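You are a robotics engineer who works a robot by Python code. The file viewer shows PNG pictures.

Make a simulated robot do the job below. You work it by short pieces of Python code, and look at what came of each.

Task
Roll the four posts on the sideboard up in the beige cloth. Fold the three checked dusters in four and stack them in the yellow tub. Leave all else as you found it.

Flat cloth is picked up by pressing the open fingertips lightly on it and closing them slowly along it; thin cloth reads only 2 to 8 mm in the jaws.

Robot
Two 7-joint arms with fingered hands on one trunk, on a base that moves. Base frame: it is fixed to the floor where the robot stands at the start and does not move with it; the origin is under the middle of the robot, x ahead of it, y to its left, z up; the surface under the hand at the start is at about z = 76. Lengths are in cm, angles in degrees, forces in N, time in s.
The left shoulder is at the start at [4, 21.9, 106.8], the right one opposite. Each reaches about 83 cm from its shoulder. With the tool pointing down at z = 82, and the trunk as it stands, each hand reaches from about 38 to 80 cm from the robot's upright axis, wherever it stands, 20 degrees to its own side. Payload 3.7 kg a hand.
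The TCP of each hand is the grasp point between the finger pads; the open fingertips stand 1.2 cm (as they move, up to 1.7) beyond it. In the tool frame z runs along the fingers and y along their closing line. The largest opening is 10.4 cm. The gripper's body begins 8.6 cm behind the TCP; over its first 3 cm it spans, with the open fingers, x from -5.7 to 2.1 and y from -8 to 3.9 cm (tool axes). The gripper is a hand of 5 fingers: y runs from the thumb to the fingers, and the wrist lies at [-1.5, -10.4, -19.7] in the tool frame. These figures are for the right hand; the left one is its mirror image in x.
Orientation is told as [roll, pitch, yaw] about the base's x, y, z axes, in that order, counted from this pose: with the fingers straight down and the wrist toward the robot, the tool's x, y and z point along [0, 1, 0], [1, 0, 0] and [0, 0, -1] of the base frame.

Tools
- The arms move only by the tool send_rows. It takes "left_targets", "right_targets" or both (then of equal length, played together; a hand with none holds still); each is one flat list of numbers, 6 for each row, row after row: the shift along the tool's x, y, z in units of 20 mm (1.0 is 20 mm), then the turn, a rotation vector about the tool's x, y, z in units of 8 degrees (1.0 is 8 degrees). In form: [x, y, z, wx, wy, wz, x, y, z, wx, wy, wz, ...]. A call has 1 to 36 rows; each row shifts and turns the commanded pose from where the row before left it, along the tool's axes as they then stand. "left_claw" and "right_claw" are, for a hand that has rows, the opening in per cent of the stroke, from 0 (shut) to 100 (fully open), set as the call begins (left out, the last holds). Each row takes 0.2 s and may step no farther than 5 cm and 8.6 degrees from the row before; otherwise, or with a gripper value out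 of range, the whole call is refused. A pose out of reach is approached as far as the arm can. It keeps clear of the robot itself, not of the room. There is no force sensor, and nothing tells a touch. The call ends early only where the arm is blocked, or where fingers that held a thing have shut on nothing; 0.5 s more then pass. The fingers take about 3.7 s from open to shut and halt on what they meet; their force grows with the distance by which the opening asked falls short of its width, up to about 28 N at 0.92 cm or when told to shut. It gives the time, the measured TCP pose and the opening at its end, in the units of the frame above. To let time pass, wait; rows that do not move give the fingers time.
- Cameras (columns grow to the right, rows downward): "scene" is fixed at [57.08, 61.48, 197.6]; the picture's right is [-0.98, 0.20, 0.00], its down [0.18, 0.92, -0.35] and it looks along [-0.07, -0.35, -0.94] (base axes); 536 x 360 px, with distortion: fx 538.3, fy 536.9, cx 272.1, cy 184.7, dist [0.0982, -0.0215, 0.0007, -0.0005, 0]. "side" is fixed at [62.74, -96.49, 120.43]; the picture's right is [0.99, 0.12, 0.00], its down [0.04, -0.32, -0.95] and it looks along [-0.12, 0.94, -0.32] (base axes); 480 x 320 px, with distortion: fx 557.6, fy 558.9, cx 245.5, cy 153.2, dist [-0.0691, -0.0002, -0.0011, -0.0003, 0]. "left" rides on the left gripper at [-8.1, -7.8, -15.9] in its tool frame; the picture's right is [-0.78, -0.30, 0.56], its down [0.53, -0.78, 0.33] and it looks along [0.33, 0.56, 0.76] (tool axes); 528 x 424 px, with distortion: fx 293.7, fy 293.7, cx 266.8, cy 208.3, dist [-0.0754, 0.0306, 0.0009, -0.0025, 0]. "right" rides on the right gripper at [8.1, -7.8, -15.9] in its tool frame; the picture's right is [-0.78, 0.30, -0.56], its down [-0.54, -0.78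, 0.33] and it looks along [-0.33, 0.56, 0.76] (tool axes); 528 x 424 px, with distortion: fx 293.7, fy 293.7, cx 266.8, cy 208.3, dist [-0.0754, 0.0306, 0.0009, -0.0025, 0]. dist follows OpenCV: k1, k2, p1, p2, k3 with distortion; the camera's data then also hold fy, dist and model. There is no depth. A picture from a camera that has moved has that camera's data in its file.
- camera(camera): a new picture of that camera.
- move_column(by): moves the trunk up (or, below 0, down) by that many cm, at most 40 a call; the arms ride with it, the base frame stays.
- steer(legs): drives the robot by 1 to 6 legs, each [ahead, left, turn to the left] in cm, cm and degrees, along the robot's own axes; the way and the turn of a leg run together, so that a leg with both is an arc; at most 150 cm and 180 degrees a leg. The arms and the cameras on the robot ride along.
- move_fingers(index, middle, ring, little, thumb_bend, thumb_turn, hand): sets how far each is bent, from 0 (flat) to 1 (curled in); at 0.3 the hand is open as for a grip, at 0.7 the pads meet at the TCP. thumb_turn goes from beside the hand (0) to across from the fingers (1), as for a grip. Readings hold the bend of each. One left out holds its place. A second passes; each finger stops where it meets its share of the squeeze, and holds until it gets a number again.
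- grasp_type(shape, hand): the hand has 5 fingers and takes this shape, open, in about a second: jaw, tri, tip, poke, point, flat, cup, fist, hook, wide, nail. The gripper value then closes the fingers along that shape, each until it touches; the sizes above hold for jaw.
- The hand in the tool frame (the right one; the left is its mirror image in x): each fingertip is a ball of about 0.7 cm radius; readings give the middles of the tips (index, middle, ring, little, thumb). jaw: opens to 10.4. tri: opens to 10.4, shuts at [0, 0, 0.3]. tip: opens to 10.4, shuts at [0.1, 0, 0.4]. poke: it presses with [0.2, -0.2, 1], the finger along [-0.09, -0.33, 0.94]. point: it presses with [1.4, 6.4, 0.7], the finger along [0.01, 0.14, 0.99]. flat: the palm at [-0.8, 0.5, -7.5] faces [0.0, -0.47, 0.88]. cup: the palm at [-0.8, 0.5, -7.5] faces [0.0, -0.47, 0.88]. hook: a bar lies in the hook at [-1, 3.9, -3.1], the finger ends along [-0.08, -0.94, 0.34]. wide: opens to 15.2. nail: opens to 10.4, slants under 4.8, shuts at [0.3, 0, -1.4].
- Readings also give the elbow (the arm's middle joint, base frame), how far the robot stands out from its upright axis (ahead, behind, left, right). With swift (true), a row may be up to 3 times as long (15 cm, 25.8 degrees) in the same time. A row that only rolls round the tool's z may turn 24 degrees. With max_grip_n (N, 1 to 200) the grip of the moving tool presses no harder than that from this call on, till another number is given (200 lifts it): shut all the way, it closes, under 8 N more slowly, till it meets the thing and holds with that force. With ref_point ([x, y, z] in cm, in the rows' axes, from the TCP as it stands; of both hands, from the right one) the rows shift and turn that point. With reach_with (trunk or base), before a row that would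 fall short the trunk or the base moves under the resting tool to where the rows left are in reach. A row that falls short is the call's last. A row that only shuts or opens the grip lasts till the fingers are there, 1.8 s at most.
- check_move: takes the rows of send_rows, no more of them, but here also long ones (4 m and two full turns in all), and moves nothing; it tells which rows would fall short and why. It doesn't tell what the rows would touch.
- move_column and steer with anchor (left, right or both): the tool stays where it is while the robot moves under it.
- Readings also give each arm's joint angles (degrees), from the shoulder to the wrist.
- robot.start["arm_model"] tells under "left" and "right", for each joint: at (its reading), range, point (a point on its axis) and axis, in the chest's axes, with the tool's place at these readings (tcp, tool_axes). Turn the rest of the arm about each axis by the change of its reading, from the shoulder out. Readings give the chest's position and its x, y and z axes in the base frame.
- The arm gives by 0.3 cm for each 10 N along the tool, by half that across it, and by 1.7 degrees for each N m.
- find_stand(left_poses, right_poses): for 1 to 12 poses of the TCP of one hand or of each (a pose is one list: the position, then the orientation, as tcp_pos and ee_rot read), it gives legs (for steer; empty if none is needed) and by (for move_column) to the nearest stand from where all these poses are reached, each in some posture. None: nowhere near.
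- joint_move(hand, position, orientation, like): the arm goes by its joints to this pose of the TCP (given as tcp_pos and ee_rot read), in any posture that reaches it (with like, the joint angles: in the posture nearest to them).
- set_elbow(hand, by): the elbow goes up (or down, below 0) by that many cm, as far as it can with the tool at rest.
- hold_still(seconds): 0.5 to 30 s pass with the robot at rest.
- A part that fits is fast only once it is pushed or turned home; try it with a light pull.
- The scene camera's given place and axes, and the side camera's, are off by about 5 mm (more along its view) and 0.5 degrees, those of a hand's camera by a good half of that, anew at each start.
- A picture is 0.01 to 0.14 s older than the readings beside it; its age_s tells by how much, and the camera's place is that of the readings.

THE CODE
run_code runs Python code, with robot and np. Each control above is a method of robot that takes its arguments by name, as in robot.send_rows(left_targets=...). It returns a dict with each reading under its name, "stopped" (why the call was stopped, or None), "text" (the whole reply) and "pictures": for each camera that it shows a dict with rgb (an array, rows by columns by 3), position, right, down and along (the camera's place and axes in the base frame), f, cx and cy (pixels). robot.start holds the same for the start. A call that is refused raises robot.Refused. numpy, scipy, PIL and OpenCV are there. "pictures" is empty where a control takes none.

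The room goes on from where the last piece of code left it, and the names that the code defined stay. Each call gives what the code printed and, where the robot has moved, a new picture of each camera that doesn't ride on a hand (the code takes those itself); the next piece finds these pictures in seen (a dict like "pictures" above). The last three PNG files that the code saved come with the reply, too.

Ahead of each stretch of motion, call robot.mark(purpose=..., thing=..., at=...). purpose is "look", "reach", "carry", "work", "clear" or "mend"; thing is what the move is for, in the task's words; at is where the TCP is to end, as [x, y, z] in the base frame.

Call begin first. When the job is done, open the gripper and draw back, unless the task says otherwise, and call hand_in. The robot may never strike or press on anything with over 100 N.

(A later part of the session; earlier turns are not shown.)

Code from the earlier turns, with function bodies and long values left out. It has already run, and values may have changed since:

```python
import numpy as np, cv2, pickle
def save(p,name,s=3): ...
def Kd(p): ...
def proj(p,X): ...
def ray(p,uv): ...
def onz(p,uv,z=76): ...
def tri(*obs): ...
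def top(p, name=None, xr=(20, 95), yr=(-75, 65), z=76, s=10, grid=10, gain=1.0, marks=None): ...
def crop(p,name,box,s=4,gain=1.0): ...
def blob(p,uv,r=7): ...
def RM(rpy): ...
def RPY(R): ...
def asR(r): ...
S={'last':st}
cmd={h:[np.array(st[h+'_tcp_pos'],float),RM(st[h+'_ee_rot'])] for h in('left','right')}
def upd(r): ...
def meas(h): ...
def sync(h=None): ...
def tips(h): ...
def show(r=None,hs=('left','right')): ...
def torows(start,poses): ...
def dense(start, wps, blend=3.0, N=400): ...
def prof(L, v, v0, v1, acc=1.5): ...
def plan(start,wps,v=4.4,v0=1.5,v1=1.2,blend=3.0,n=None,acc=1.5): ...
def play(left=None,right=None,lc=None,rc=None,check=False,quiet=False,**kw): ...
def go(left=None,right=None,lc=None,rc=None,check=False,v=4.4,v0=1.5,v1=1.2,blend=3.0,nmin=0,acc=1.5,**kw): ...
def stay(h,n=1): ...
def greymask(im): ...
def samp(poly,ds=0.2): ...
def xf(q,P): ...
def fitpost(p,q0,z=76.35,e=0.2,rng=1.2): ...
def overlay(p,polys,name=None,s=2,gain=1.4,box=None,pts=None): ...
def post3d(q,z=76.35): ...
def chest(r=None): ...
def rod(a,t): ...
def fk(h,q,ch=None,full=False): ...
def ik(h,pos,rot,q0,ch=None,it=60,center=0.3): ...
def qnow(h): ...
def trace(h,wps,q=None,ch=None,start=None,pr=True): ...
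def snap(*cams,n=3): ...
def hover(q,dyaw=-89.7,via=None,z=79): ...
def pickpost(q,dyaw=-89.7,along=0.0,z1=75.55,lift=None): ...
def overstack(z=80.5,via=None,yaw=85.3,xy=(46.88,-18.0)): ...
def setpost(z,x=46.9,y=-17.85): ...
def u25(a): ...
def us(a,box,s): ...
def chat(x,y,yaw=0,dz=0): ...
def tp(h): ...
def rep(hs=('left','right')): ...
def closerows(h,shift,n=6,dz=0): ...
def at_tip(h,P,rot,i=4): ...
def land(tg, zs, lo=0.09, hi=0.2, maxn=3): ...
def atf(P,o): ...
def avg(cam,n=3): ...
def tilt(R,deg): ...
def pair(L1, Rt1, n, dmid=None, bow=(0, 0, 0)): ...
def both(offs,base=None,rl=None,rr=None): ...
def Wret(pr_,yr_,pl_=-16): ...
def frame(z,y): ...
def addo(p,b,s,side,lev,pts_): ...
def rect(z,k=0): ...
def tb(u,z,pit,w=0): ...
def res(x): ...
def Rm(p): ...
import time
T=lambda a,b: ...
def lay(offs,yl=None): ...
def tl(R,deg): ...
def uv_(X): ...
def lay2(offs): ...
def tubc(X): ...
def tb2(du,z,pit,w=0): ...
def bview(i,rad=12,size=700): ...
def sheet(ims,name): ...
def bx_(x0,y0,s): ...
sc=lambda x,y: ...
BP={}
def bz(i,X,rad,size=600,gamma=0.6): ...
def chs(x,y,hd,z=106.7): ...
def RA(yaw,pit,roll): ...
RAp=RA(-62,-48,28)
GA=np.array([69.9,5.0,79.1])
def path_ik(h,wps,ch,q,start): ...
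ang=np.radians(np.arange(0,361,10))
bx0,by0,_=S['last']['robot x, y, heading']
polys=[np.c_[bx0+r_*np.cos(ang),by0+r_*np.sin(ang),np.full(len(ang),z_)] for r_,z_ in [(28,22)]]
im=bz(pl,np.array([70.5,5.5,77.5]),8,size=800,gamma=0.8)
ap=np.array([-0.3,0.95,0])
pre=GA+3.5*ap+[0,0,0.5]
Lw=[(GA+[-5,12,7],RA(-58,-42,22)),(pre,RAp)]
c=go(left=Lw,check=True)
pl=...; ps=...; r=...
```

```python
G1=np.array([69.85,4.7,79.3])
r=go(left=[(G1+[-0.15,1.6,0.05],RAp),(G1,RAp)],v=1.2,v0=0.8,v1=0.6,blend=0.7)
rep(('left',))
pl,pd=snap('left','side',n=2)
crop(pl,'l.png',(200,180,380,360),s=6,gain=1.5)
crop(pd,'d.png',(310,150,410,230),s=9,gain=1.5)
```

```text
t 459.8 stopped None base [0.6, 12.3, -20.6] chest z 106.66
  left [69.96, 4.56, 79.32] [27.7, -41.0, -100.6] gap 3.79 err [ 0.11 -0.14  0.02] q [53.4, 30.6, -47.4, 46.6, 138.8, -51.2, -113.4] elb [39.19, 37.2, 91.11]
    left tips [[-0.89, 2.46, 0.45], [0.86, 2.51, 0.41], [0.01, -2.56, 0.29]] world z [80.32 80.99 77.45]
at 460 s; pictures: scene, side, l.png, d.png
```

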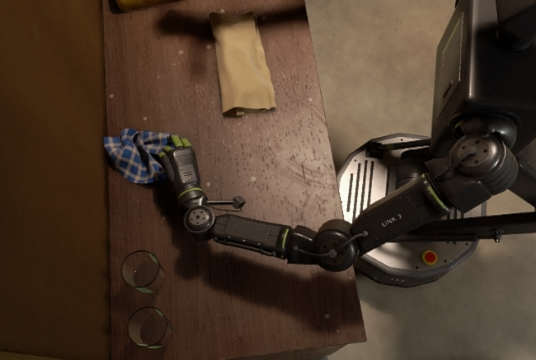

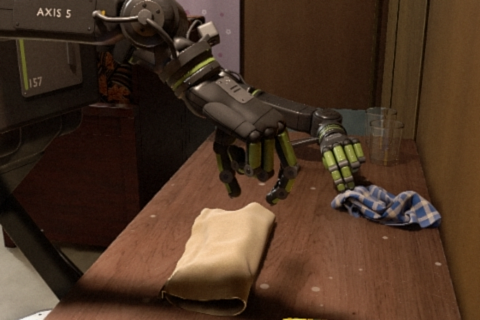

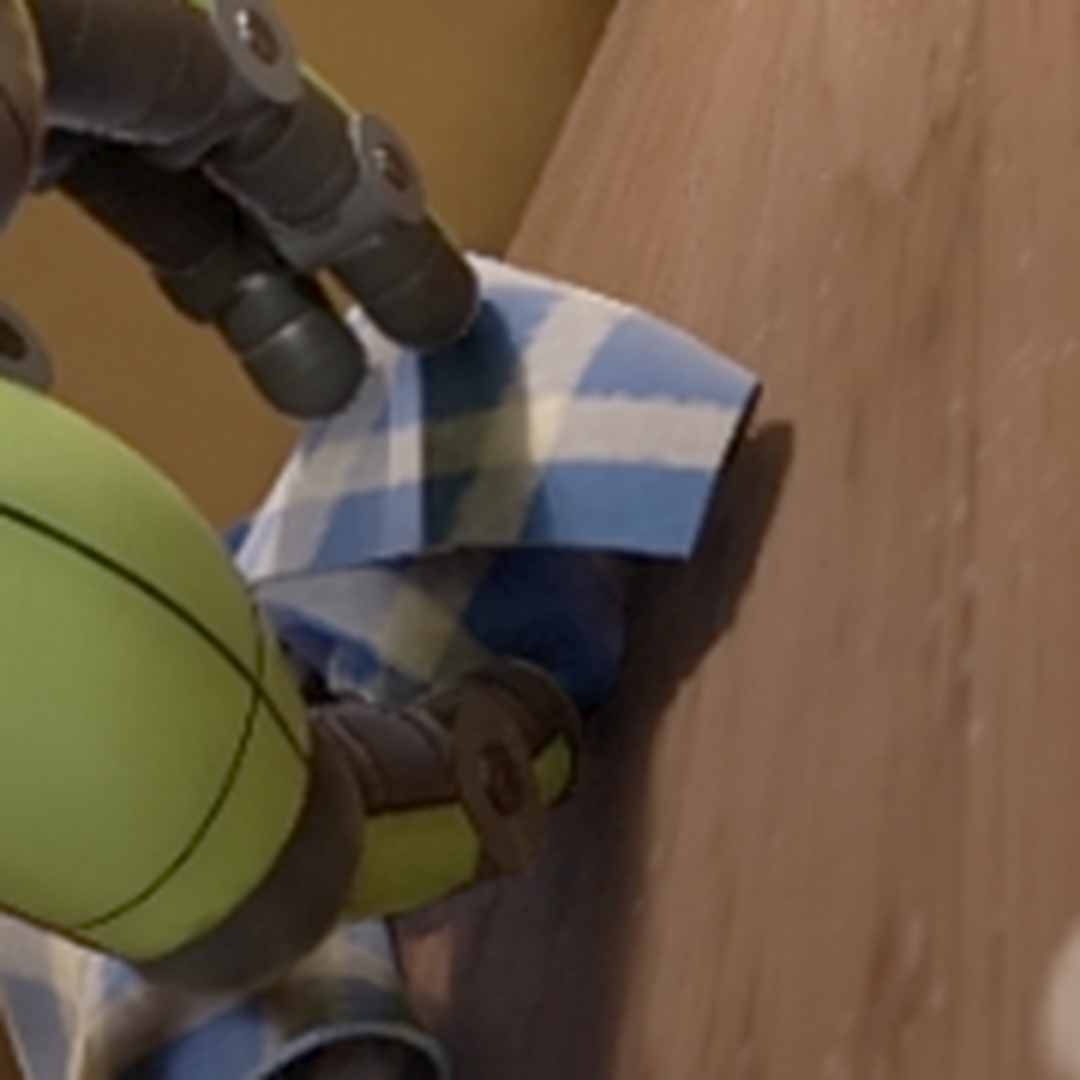

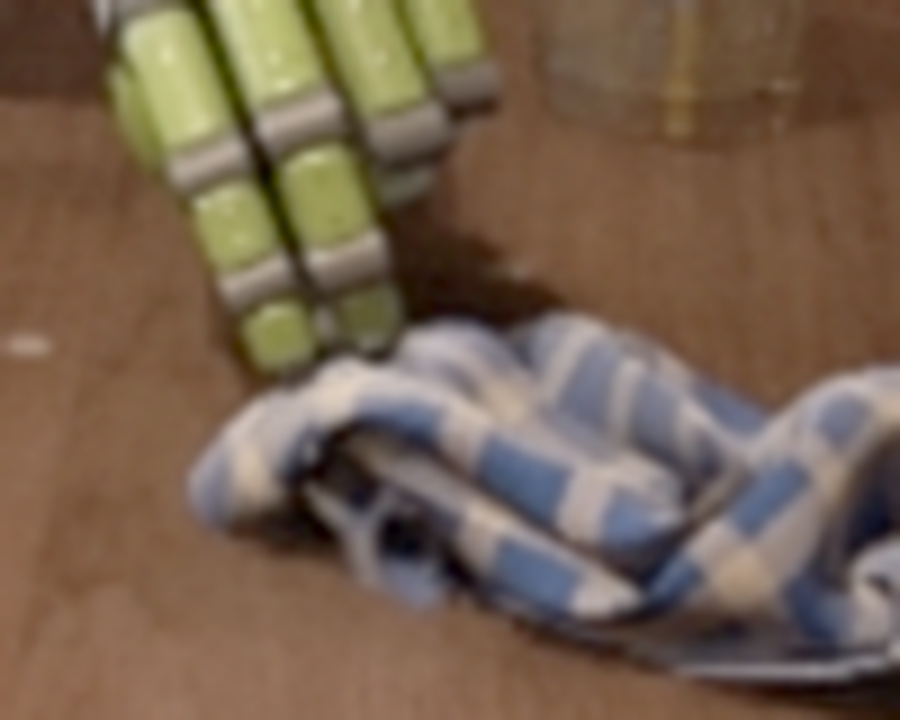

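```python
G2=np.array([69.35,5.15,80.05])
rows=[]
for i in range(10):
    a=min(1,(i+1)/5); b=min(1,(i+1)/4)
    rows.append((G1+(G2-G1)*np.array([a,a,b]),RAp))
r=play(rows,None,lc=0,max_grip_n=9)
rep(('left',))
pl,pd=snap('left','side',n=2)
crop(pl,'l.png',(200,180,380,360),s=6,gain=1.5)
crop(pd,'d.png',(310,150,410,230),s=9,gain=1.5)
```

```text
t 462.3 stopped None base [0.6, 12.3, -20.6] chest z 106.66
  left [69.49, 5.03, 80.16] [27.7, -41.0, -100.6] gap 0.0 err [ 0.14 -0.12  0.11] q [52.7, 32.7, -47.4, 50.7, 138.4, -49.8, -111.3] elb [38.9, 38.4, 91.1]
    left tips [[-1.04, 0.25, 0.3], [0.84, -0.1, 0.48], [-0.01, -0.65, 0.43]] world z [79.76 80.07 79.44]
at 463 s; pictures: scene, side, l.png, d.png
```

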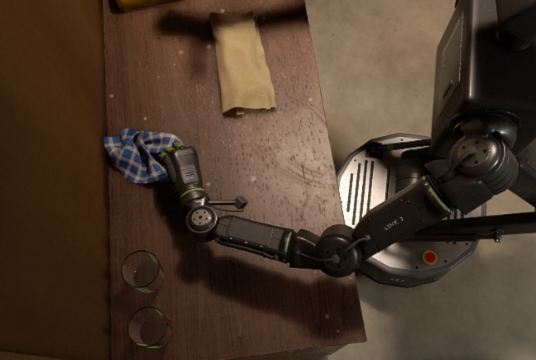

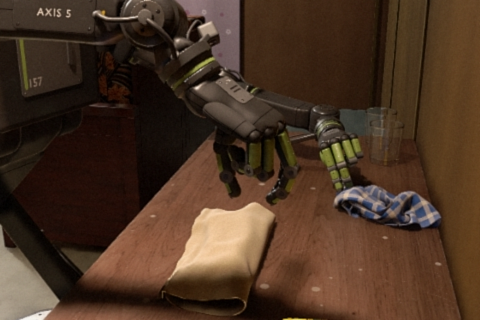

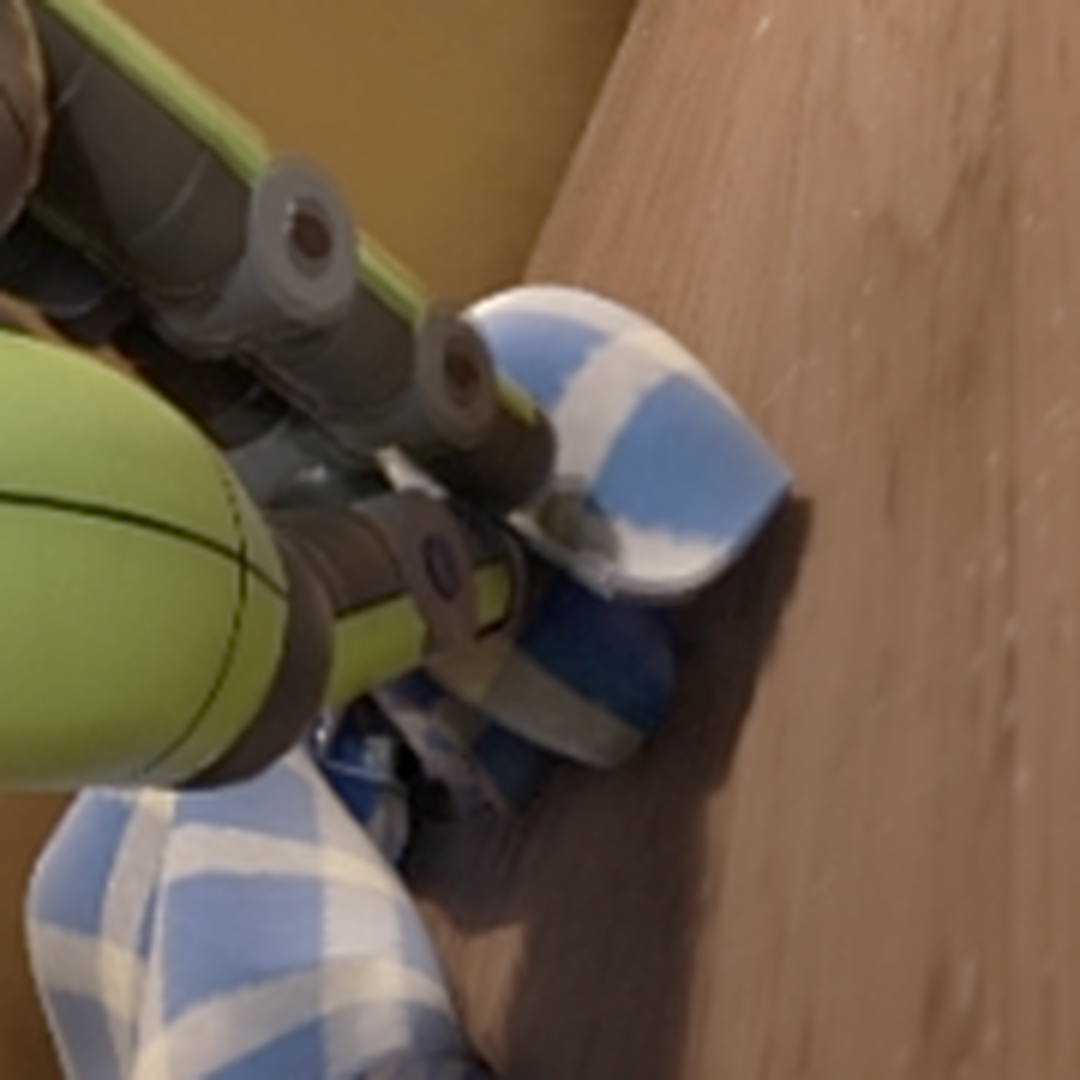

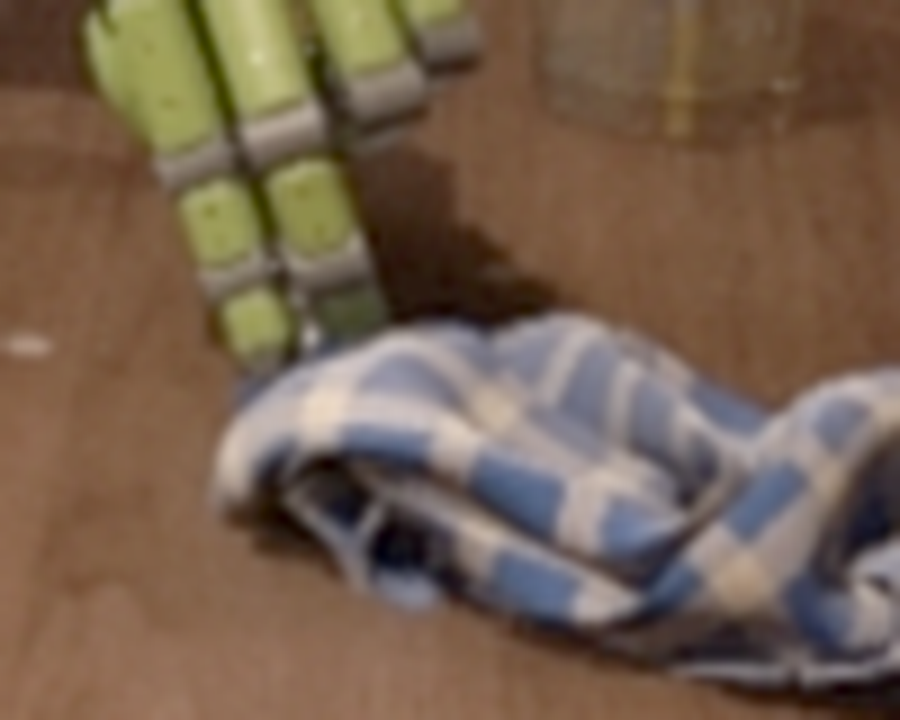

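```python
Lw=[(np.array([68.5,6.5,90.]),RA(-58,-38,28)),(np.array([60,12,106.]),RM([-25,-15,-45])),(np.array([50,19,117.]),RM([-45,0,-20]))]
Rw=[(np.array([50,-18,97.]),RM([35,0,0])),(np.array([46,-5,98.]),RM([65,0,8]))]
c=go(left=Lw,right=Rw,check=True,v=3,blend=4,v0=1.0)
trace('left',Lw)
if 'short' not in c['text']:
    robot.mark(purpose='carry',thing='blue checked duster, lift by its corner',at=[50,19,117])
    r=go(left=Lw,right=Rw,v=3,blend=4,v0=1.0,v1=0.8,rc=28)
    pl,pr,pd,ps=snap('left','right','side','scene',n=2)
    crop(pl,'l.png',(160,180,400,424),s=4,gain=1.2)
    crop(pr,'r.png',(0,0,400,424),s=2.5,gain=1.4)
    crop(pd,'d.png',(160,0,360,200),s=5,gain=1.5)
```

```text
every row is in reach
left fingertips at the last pose, as now bent (base frame): [[49.7, 17.9, 117.5], [49.9, 19.3, 116.2], [51.4, 24.7, 119.5], [51.7, 25.8, 119.1], [49.2, 18.8, 116.7]]
right fingertips at the last pose, as now bent (base frame): [[48.2, -4.1, 98.5], [48.3, -4.8, 97.0], [46.1, -11.2, 98.0], [46.0, -12.3, 97.2], [43.4, -5.2, 97.8]]
left [68.5  6.5 90. ] [ 20. -33. -92.] q [ 53.  34. -30.  70.  99. -56. -69.] err 0.0 elb [39. 39. 92.] wr [ 64.  26. 100.]
left [ 60.  12. 106.] [-25. -15. -45.] q [ 75.  51. -41.  89.  94. -72.  14.] err 0.0 elb [ 40.  46. 103.] wr [ 57.  29. 120.]
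left [ 50.  19. 117.] [-45.   0. -20.] q [ 94.  69. -46. 104. 106. -79.  59.] err 0.0 elb [ 34.  54. 109.] wr [ 45.  37. 130.]
t 468.1 stopped None base [0.6, 12.3, -20.6] chest z 106.74
  left [50.01, 18.89, 117.02] [-44.9, 0.1, -20.0] gap 0.0 err [ 0.01 -0.11  0.02] q [117.7, 72.4, -76.7, 104.0, 113.7, -70.1, 56.0] elb [31.8, 55.8, 112.5]
  right [45.97, -5.08, 97.96] [64.8, -0.1, 8.1] gap 2.69 err [-0.03 -0.08 -0.04] q [86.7, 45.1, -88.5, 95.2, 141.6, -34.0, 14.8] elb [11.62, -37.61, 105.5]
at 469 s; pictures: scene, side, l.png, r.png, d.png
```

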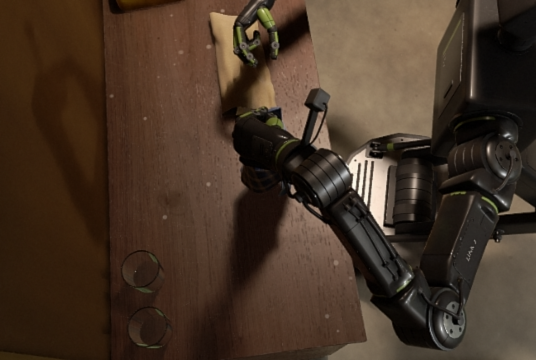

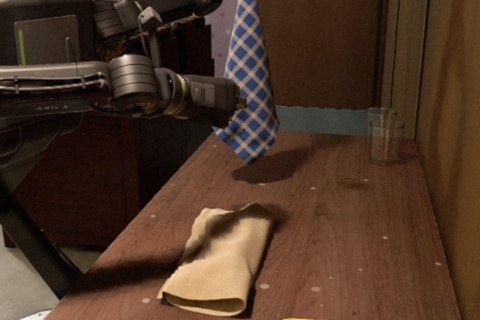

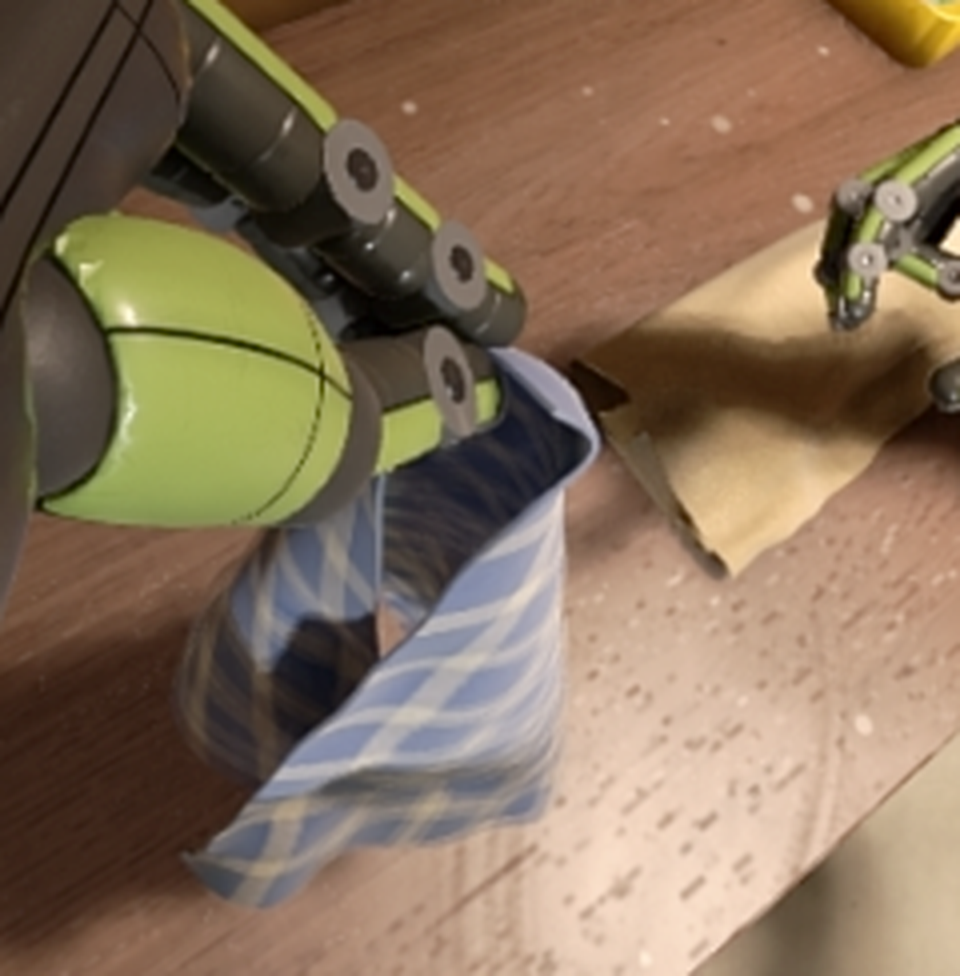

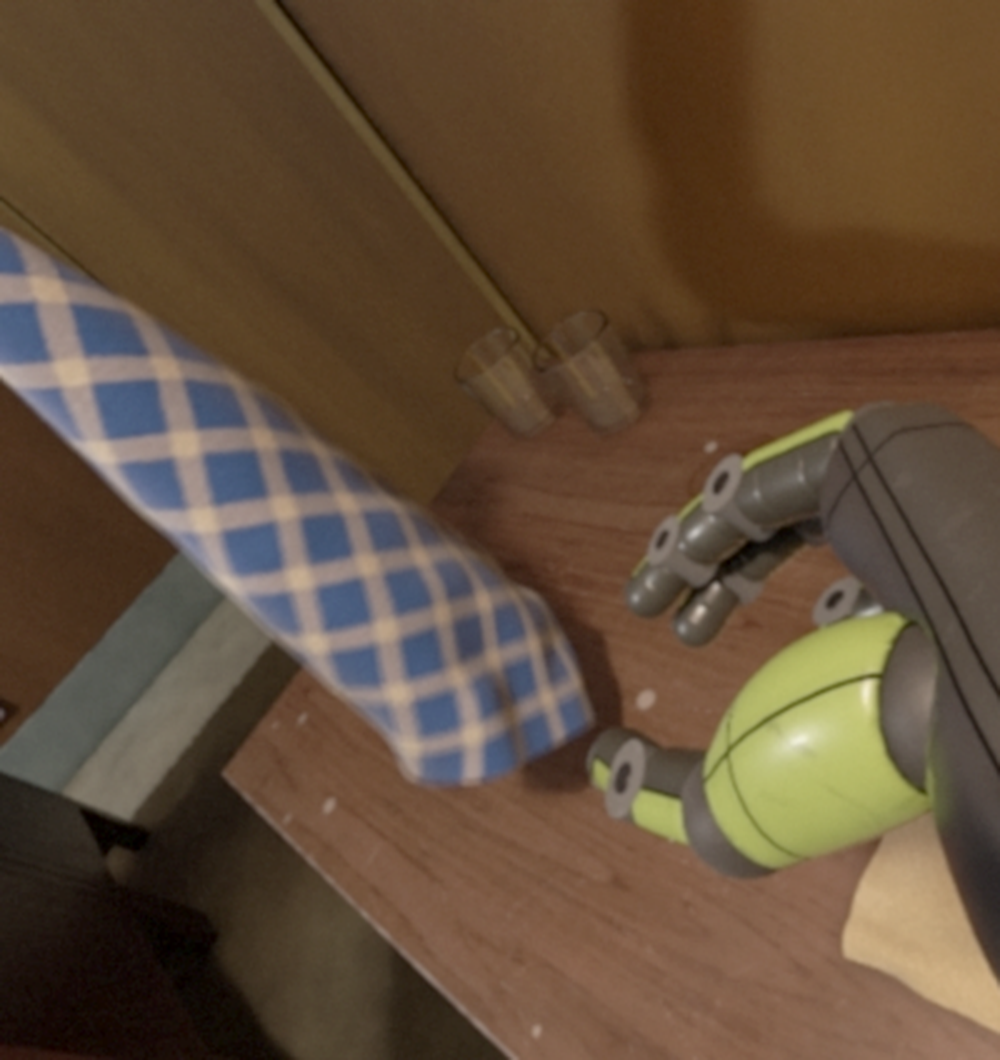

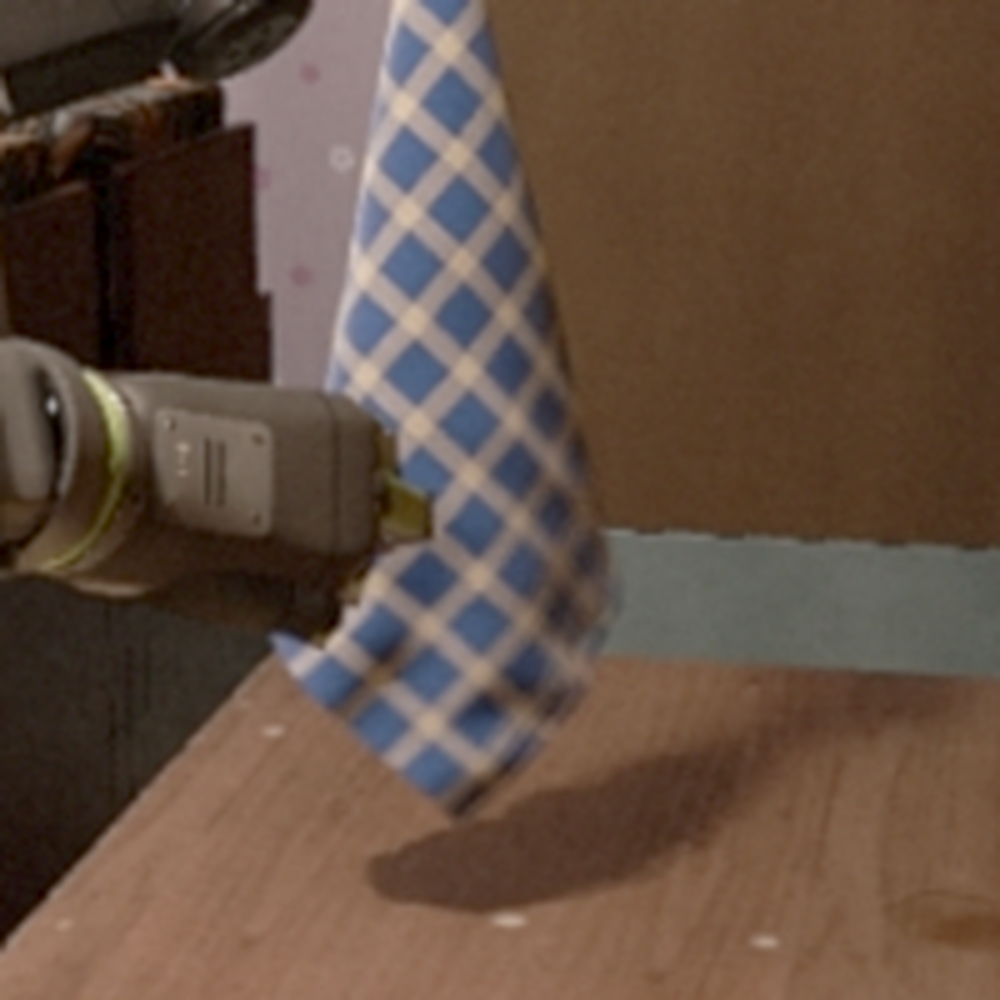

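```python
time.sleep(2.0)
pl,pr,pd,ps=snap('left','right','side','scene',n=3)
bl=(180,250,330,424)
crop(pl,'l.png',bl,s=6,gain=1.3)
crop(ps,'s.png',(220,130,320,220),s=9,gain=1.8)
crop(pr,'r.png',(60,160,260,340),s=5,gain=1.4)
print(S['last']['time_s'])
```

```text
468.1
at 472 s; pictures: l.png, s.png, r.png
```

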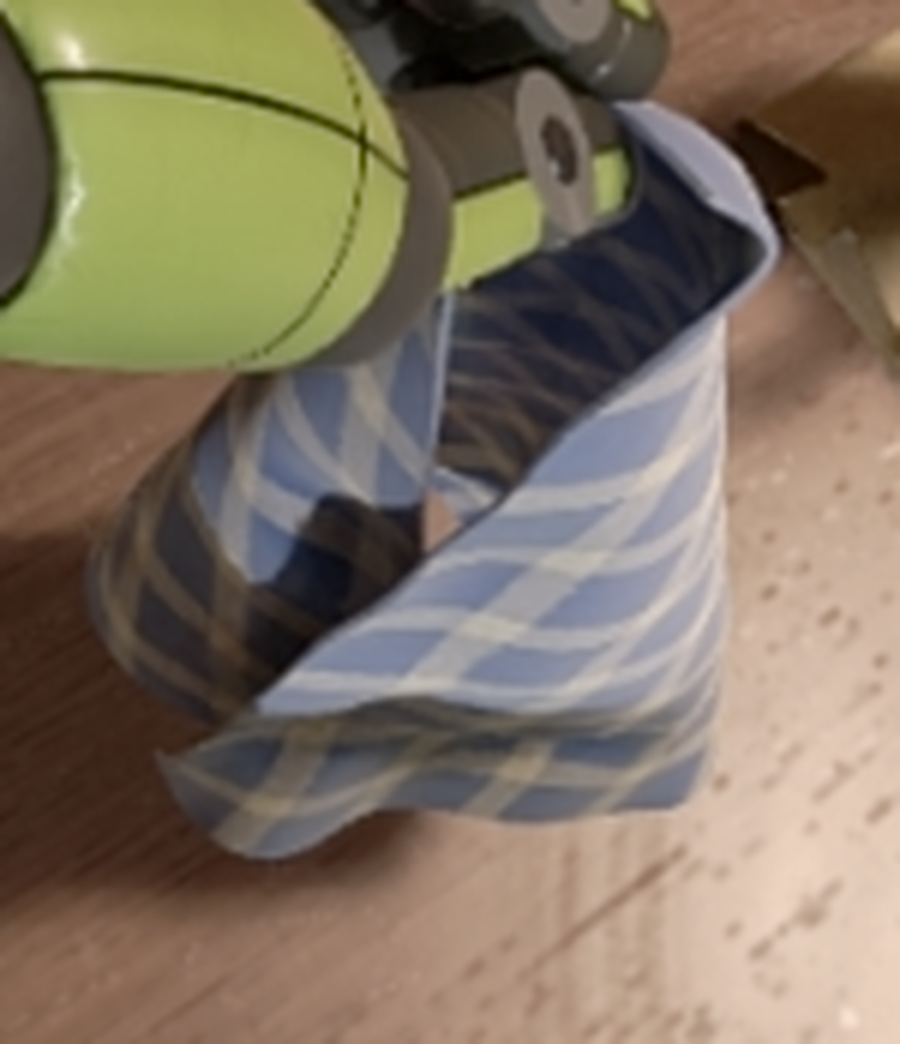

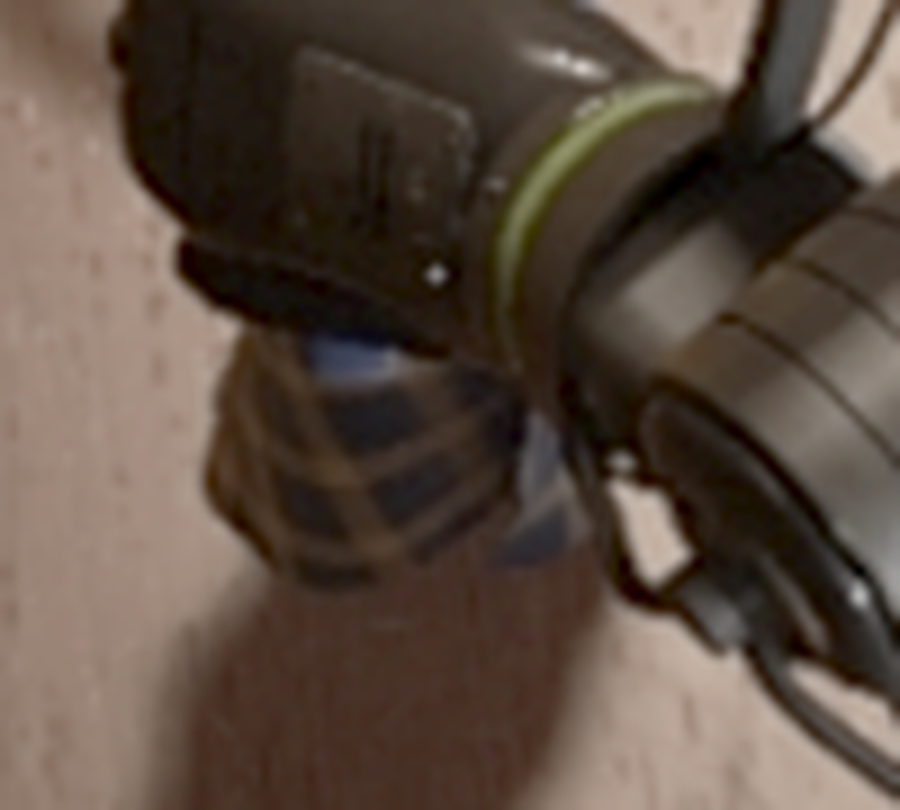

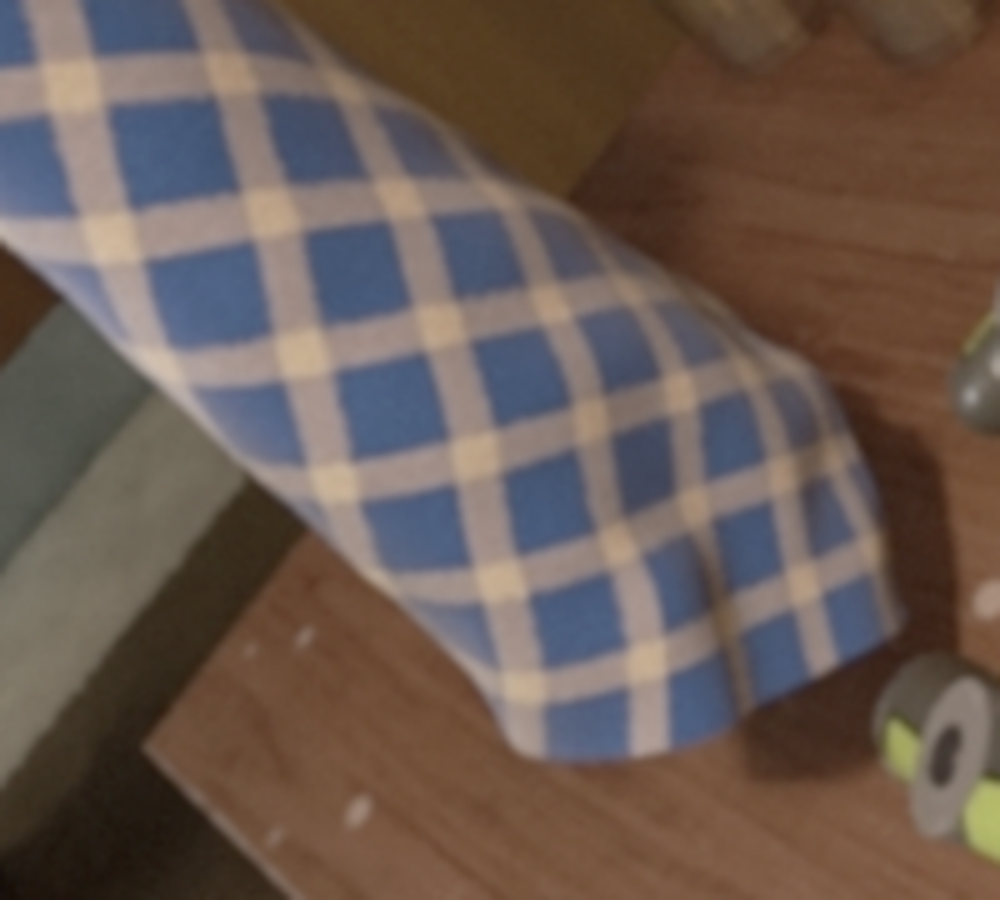

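```python
uvD=us((158,752),bl,6); print(pl['position'])
print(tri((pl,uvD),(ps,us((492,562),(220,130,320,220),9))))
LP,LR=cmd['left']
for z in (91,92,93,94,95):
    X=onz(pl,uvD,z); print(z,X.round(1),np.linalg.norm(X-LP).round(1),proj(ps,X).round(1),[onz(pl,us(a,bl,6),z+dz).round(1) for a,dz in [((268,808),1.8),((215,742),2.2),((225,845),0),((385,805),-0.5)]])
print(us((492,562),(220,130,320,220),9))
crop(pd,'d.png',(190,40,300,170),s=8,gain=1.6)
```

```text
[ 44.49  26.66 134.05]
(array([49.44, 24.05, 92.95]), [0.35, 0.35])
91 [50.  23.7 91. ] 26.4 [269.9 193.5] [array([47.6, 22.6, 92.8]), array([49.2, 22.8, 93.2]), array([47.6, 23.5, 91. ]), array([46.3, 20.3, 90.5])]
92 [49.9 23.8 92. ] 25.5 [270.5 192. ] [array([47.5, 22.7, 93.8]), array([49.1, 22.9, 94.2]), array([47.6, 23.6, 92. ]), array([46.2, 20.4, 91.5])]
93 [49.7 23.8 93. ] 24.5 [271.2 190.6] [array([47.4, 22.8, 94.8]), array([49. , 23. , 95.2]), array([47.5, 23.6, 93. ]), array([46.2, 20.6, 92.5])]
94 [49.6 23.9 94. ] 23.5 [271.9 189.1] [array([47.3, 22.9, 95.8]), array([48.8, 23.1, 96.2]), array([47.4, 23.7, 94. ]), array([46.2, 20.7, 93.5])]
95 [49.5 24.  95. ] 22.6 [272.5 187.6] [array([47.3, 23. , 96.8]), array([48.7, 23.2, 97.2]), array([47.3, 23.8, 95. ]), array([46.1, 20.9, 94.5])]
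[274.22222222 192.        ]
at 472 s; pictures: d.png
```

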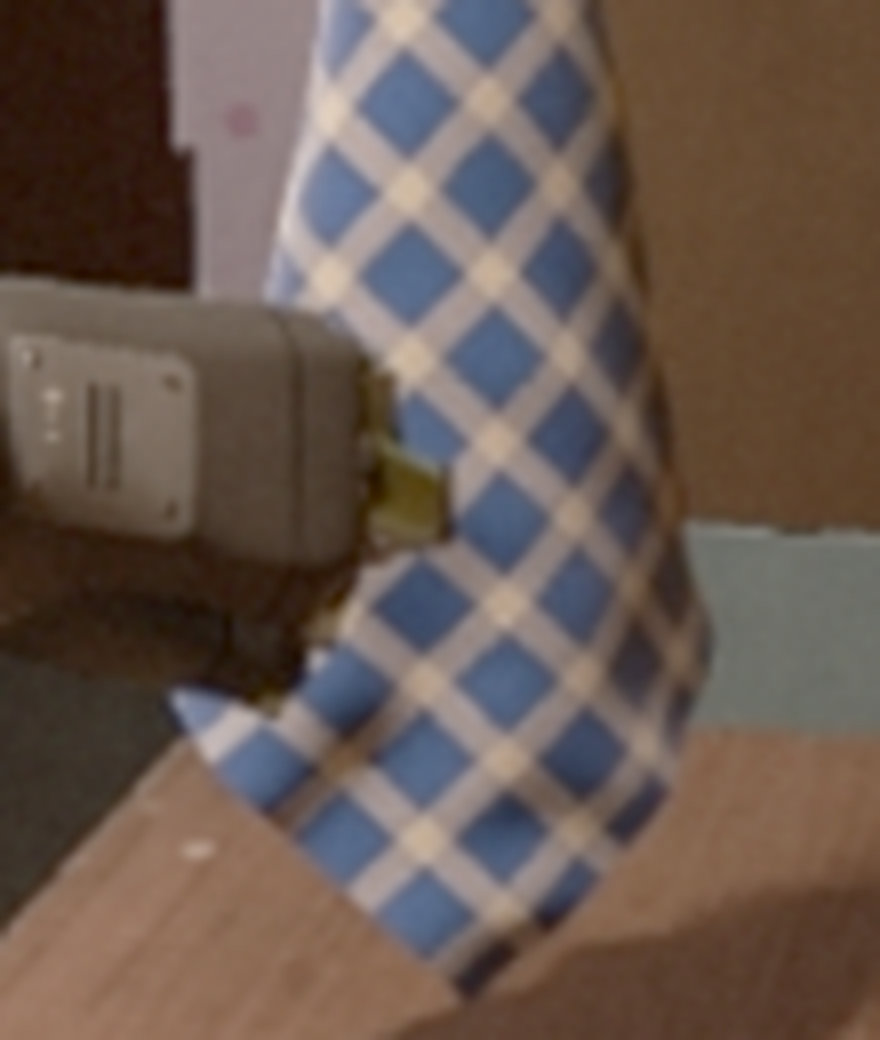

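```python
print('tail',tri((pd,us((468,997),(190,40,300,170),8)),(pr,us((900,625),(60,160,260,340),5))))
for P_ in [(52,19,116),(52,22,115)]:
  for rl in (0,-15):
    q=qnow('left'); st=cmd['left']; o=[]
    for yaw in (10,40,55,70,85,100):
        q,w,jp=path_ik('left',[(np.array(P_,float),RM([rl,0,yaw]))],None,q,tuple(st)); st=(np.array(P_,float),RM([rl,0,yaw]))
        o.append((yaw,round(float(w),1),int(q[5]),int(q[6])))
    print(P_,rl,o,q.round())
for yaw in (-20,-45,-65,-85):
    q,w,jp=path_ik('right',[(np.array([50,14,94.]),RM([85,0,yaw]))],None,qnow('right'),tuple(cmd['right']))
    print('right',yaw,round(float(w),1),q.round(),'elb',jp[3].round(),'wr',jp[5].round())
```

```text
tail (array([49.92, 11.52, 81.13]), [0.26, 0.26])
(52, 19, 116) 0 [(10, 0.0, -103, 76), (40, 0.0, -110, 101), (55, 0.0, -114, 112), (70, 0.5, -114, 120), (85, 1.6, -114, 127), (100, 5.8, -114, 135)] [ 147.    7. -146.   60.  133. -114.  135.]
(52, 19, 116) -15 [(10, 0.0, -98, 83), (40, 0.0, -106, 113), (55, 0.0, -110, 125), (70, 0.0, -112, 136), (85, 0.2, -114, 145), (100, 0.9, -114, 151)] [ 151.   12. -141.   75.  124. -114.  152.]
(52, 22, 115) 0 [(10, 0.0, -104, 75), (40, 0.0, -111, 101), (55, 0.0, -114, 112), (70, 0.4, -114, 121), (85, 1.1, -114, 128), (100, 4.3, -114, 136)] [ 149.   13. -146.   67.  130. -114.  137.]
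(52, 22, 115) -15 [(10, 0.0, -99, 81), (40, 0.0, -108, 111), (55, 0.0, -111, 125), (70, 0.0, -113, 136), (85, 0.1, -114, 146), (100, 0.6, -114, 153)] [ 152.   18. -140.   81.  120. -114.  154.]
right -20 0.0 [ 31.   4. -48. 106.  20. -36.  96.] elb [ 13. -17.  80.] wr [33. -1. 94.]
right -45 0.0 [ 21.  -8. -53. 110. -29. -52. 121.] elb [10. -8. 78.] wr [29.  7. 94.]
right -65 0.0 [ 21. -16. -62. 102. -56. -70. 138.] elb [11. -4. 79.] wr [28. 15. 94.]
right -85 3.7 [ 28. -22. -69.  86. -67. -93. 150.] elb [15. -2. 82.] wr [30. 21. 92.]
at 472 s; pictures: none, as the robot has not moved
```

```python
Lw=[(np.array([51,15,116.5]),RM([-5,0,70]))]
c=go(left=Lw,check=True,nmin=16)
if 'short' not in c['text']:
    robot.mark(purpose='work',thing='blue checked duster, present the second corner',at=[51,15,116.5])
    r=go(left=Lw,nmin=18)
    time.sleep(2.5)
    pl,pr,pd,ps=snap('left','right','side','scene',n=2)
    crop(pl,'l.png',(200,220,420,424),s=5,gain=1.3)
    crop(pr,'r.png',(0,60,330,390),s=3,gain=1.4)
    crop(pd,'d.png',(180,0,330,190),s=5,gain=1.5)
```

```text
every row is in reach
left fingertips at the last pose, as now bent (base frame): [[51.9, 14.6, 116.2], [50.1, 15.0, 116.1], [47.9, 15.5, 122.9], [46.7, 15.8, 123.2], [50.7, 14.2, 116.1]]
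t 477.2 stopped None base [0.6, 12.3, -20.6] chest z 106.73
  left [50.97, 14.89, 116.51] [-5.2, -0.1, 70.0] gap 0.0 err [-0.03 -0.11  0.01] q [148.6, 15.9, -126.2, 77.2, 114.0, -115.0, 128.3] elb [30.7, 32.2, 132.59]
at 481 s; pictures: scene, side, l.png, r.png, d.png
```

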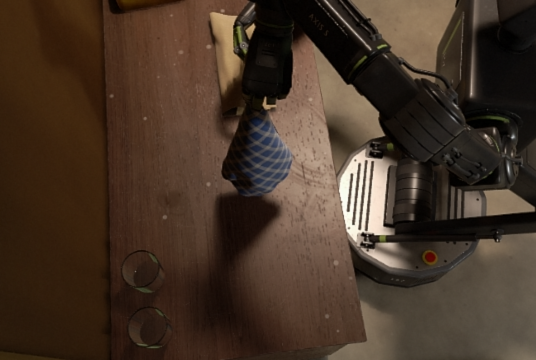

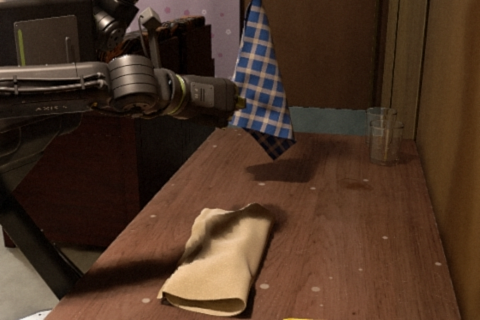

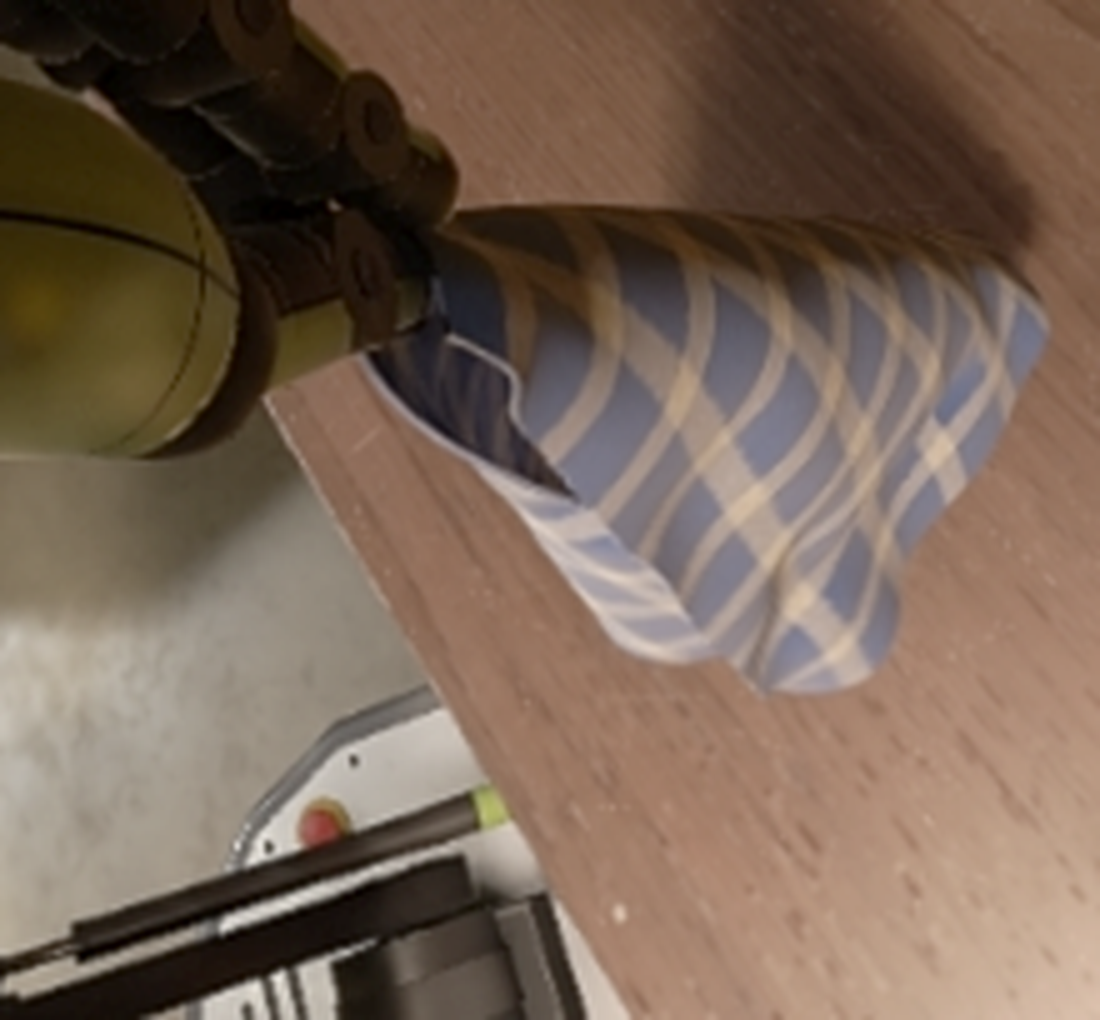

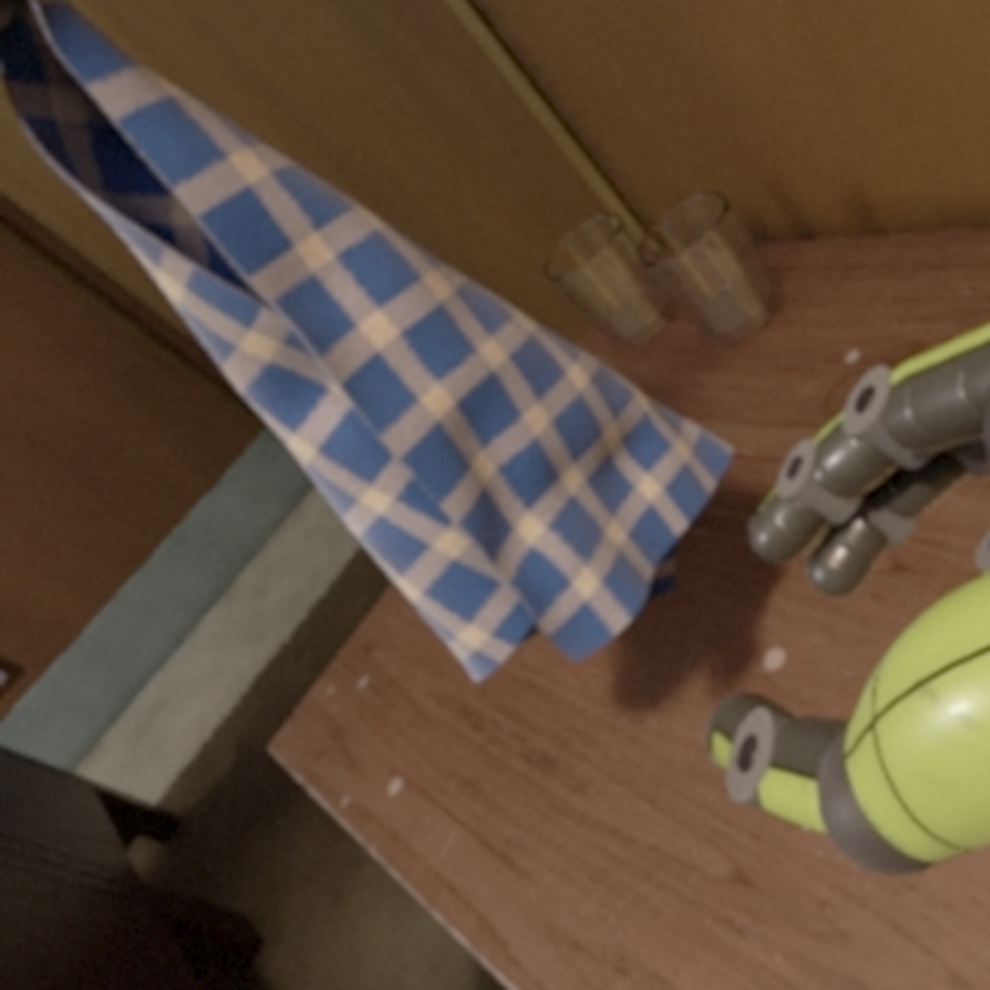

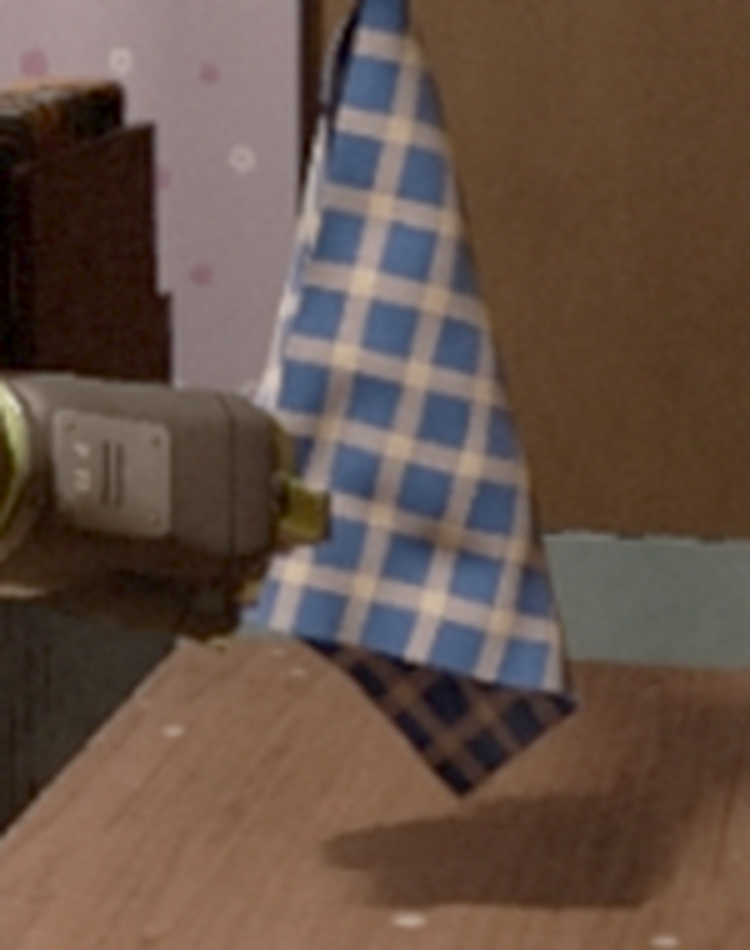

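```python
pl,pr,pd,ps=snap('left','right','side','scene',n=5)
bl=(280,280,400,380); brr=(110,180,250,300); bd=(205,80,305,165)
crop(pl,'l.png',bl,s=9,gain=1.3)
crop(pr,'r.png',brr,s=8,gain=1.4)
crop(pd,'d.png',bd,s=10,gain=1.6)
```

```text
at 481 s; pictures: l.png, r.png, d.png
```

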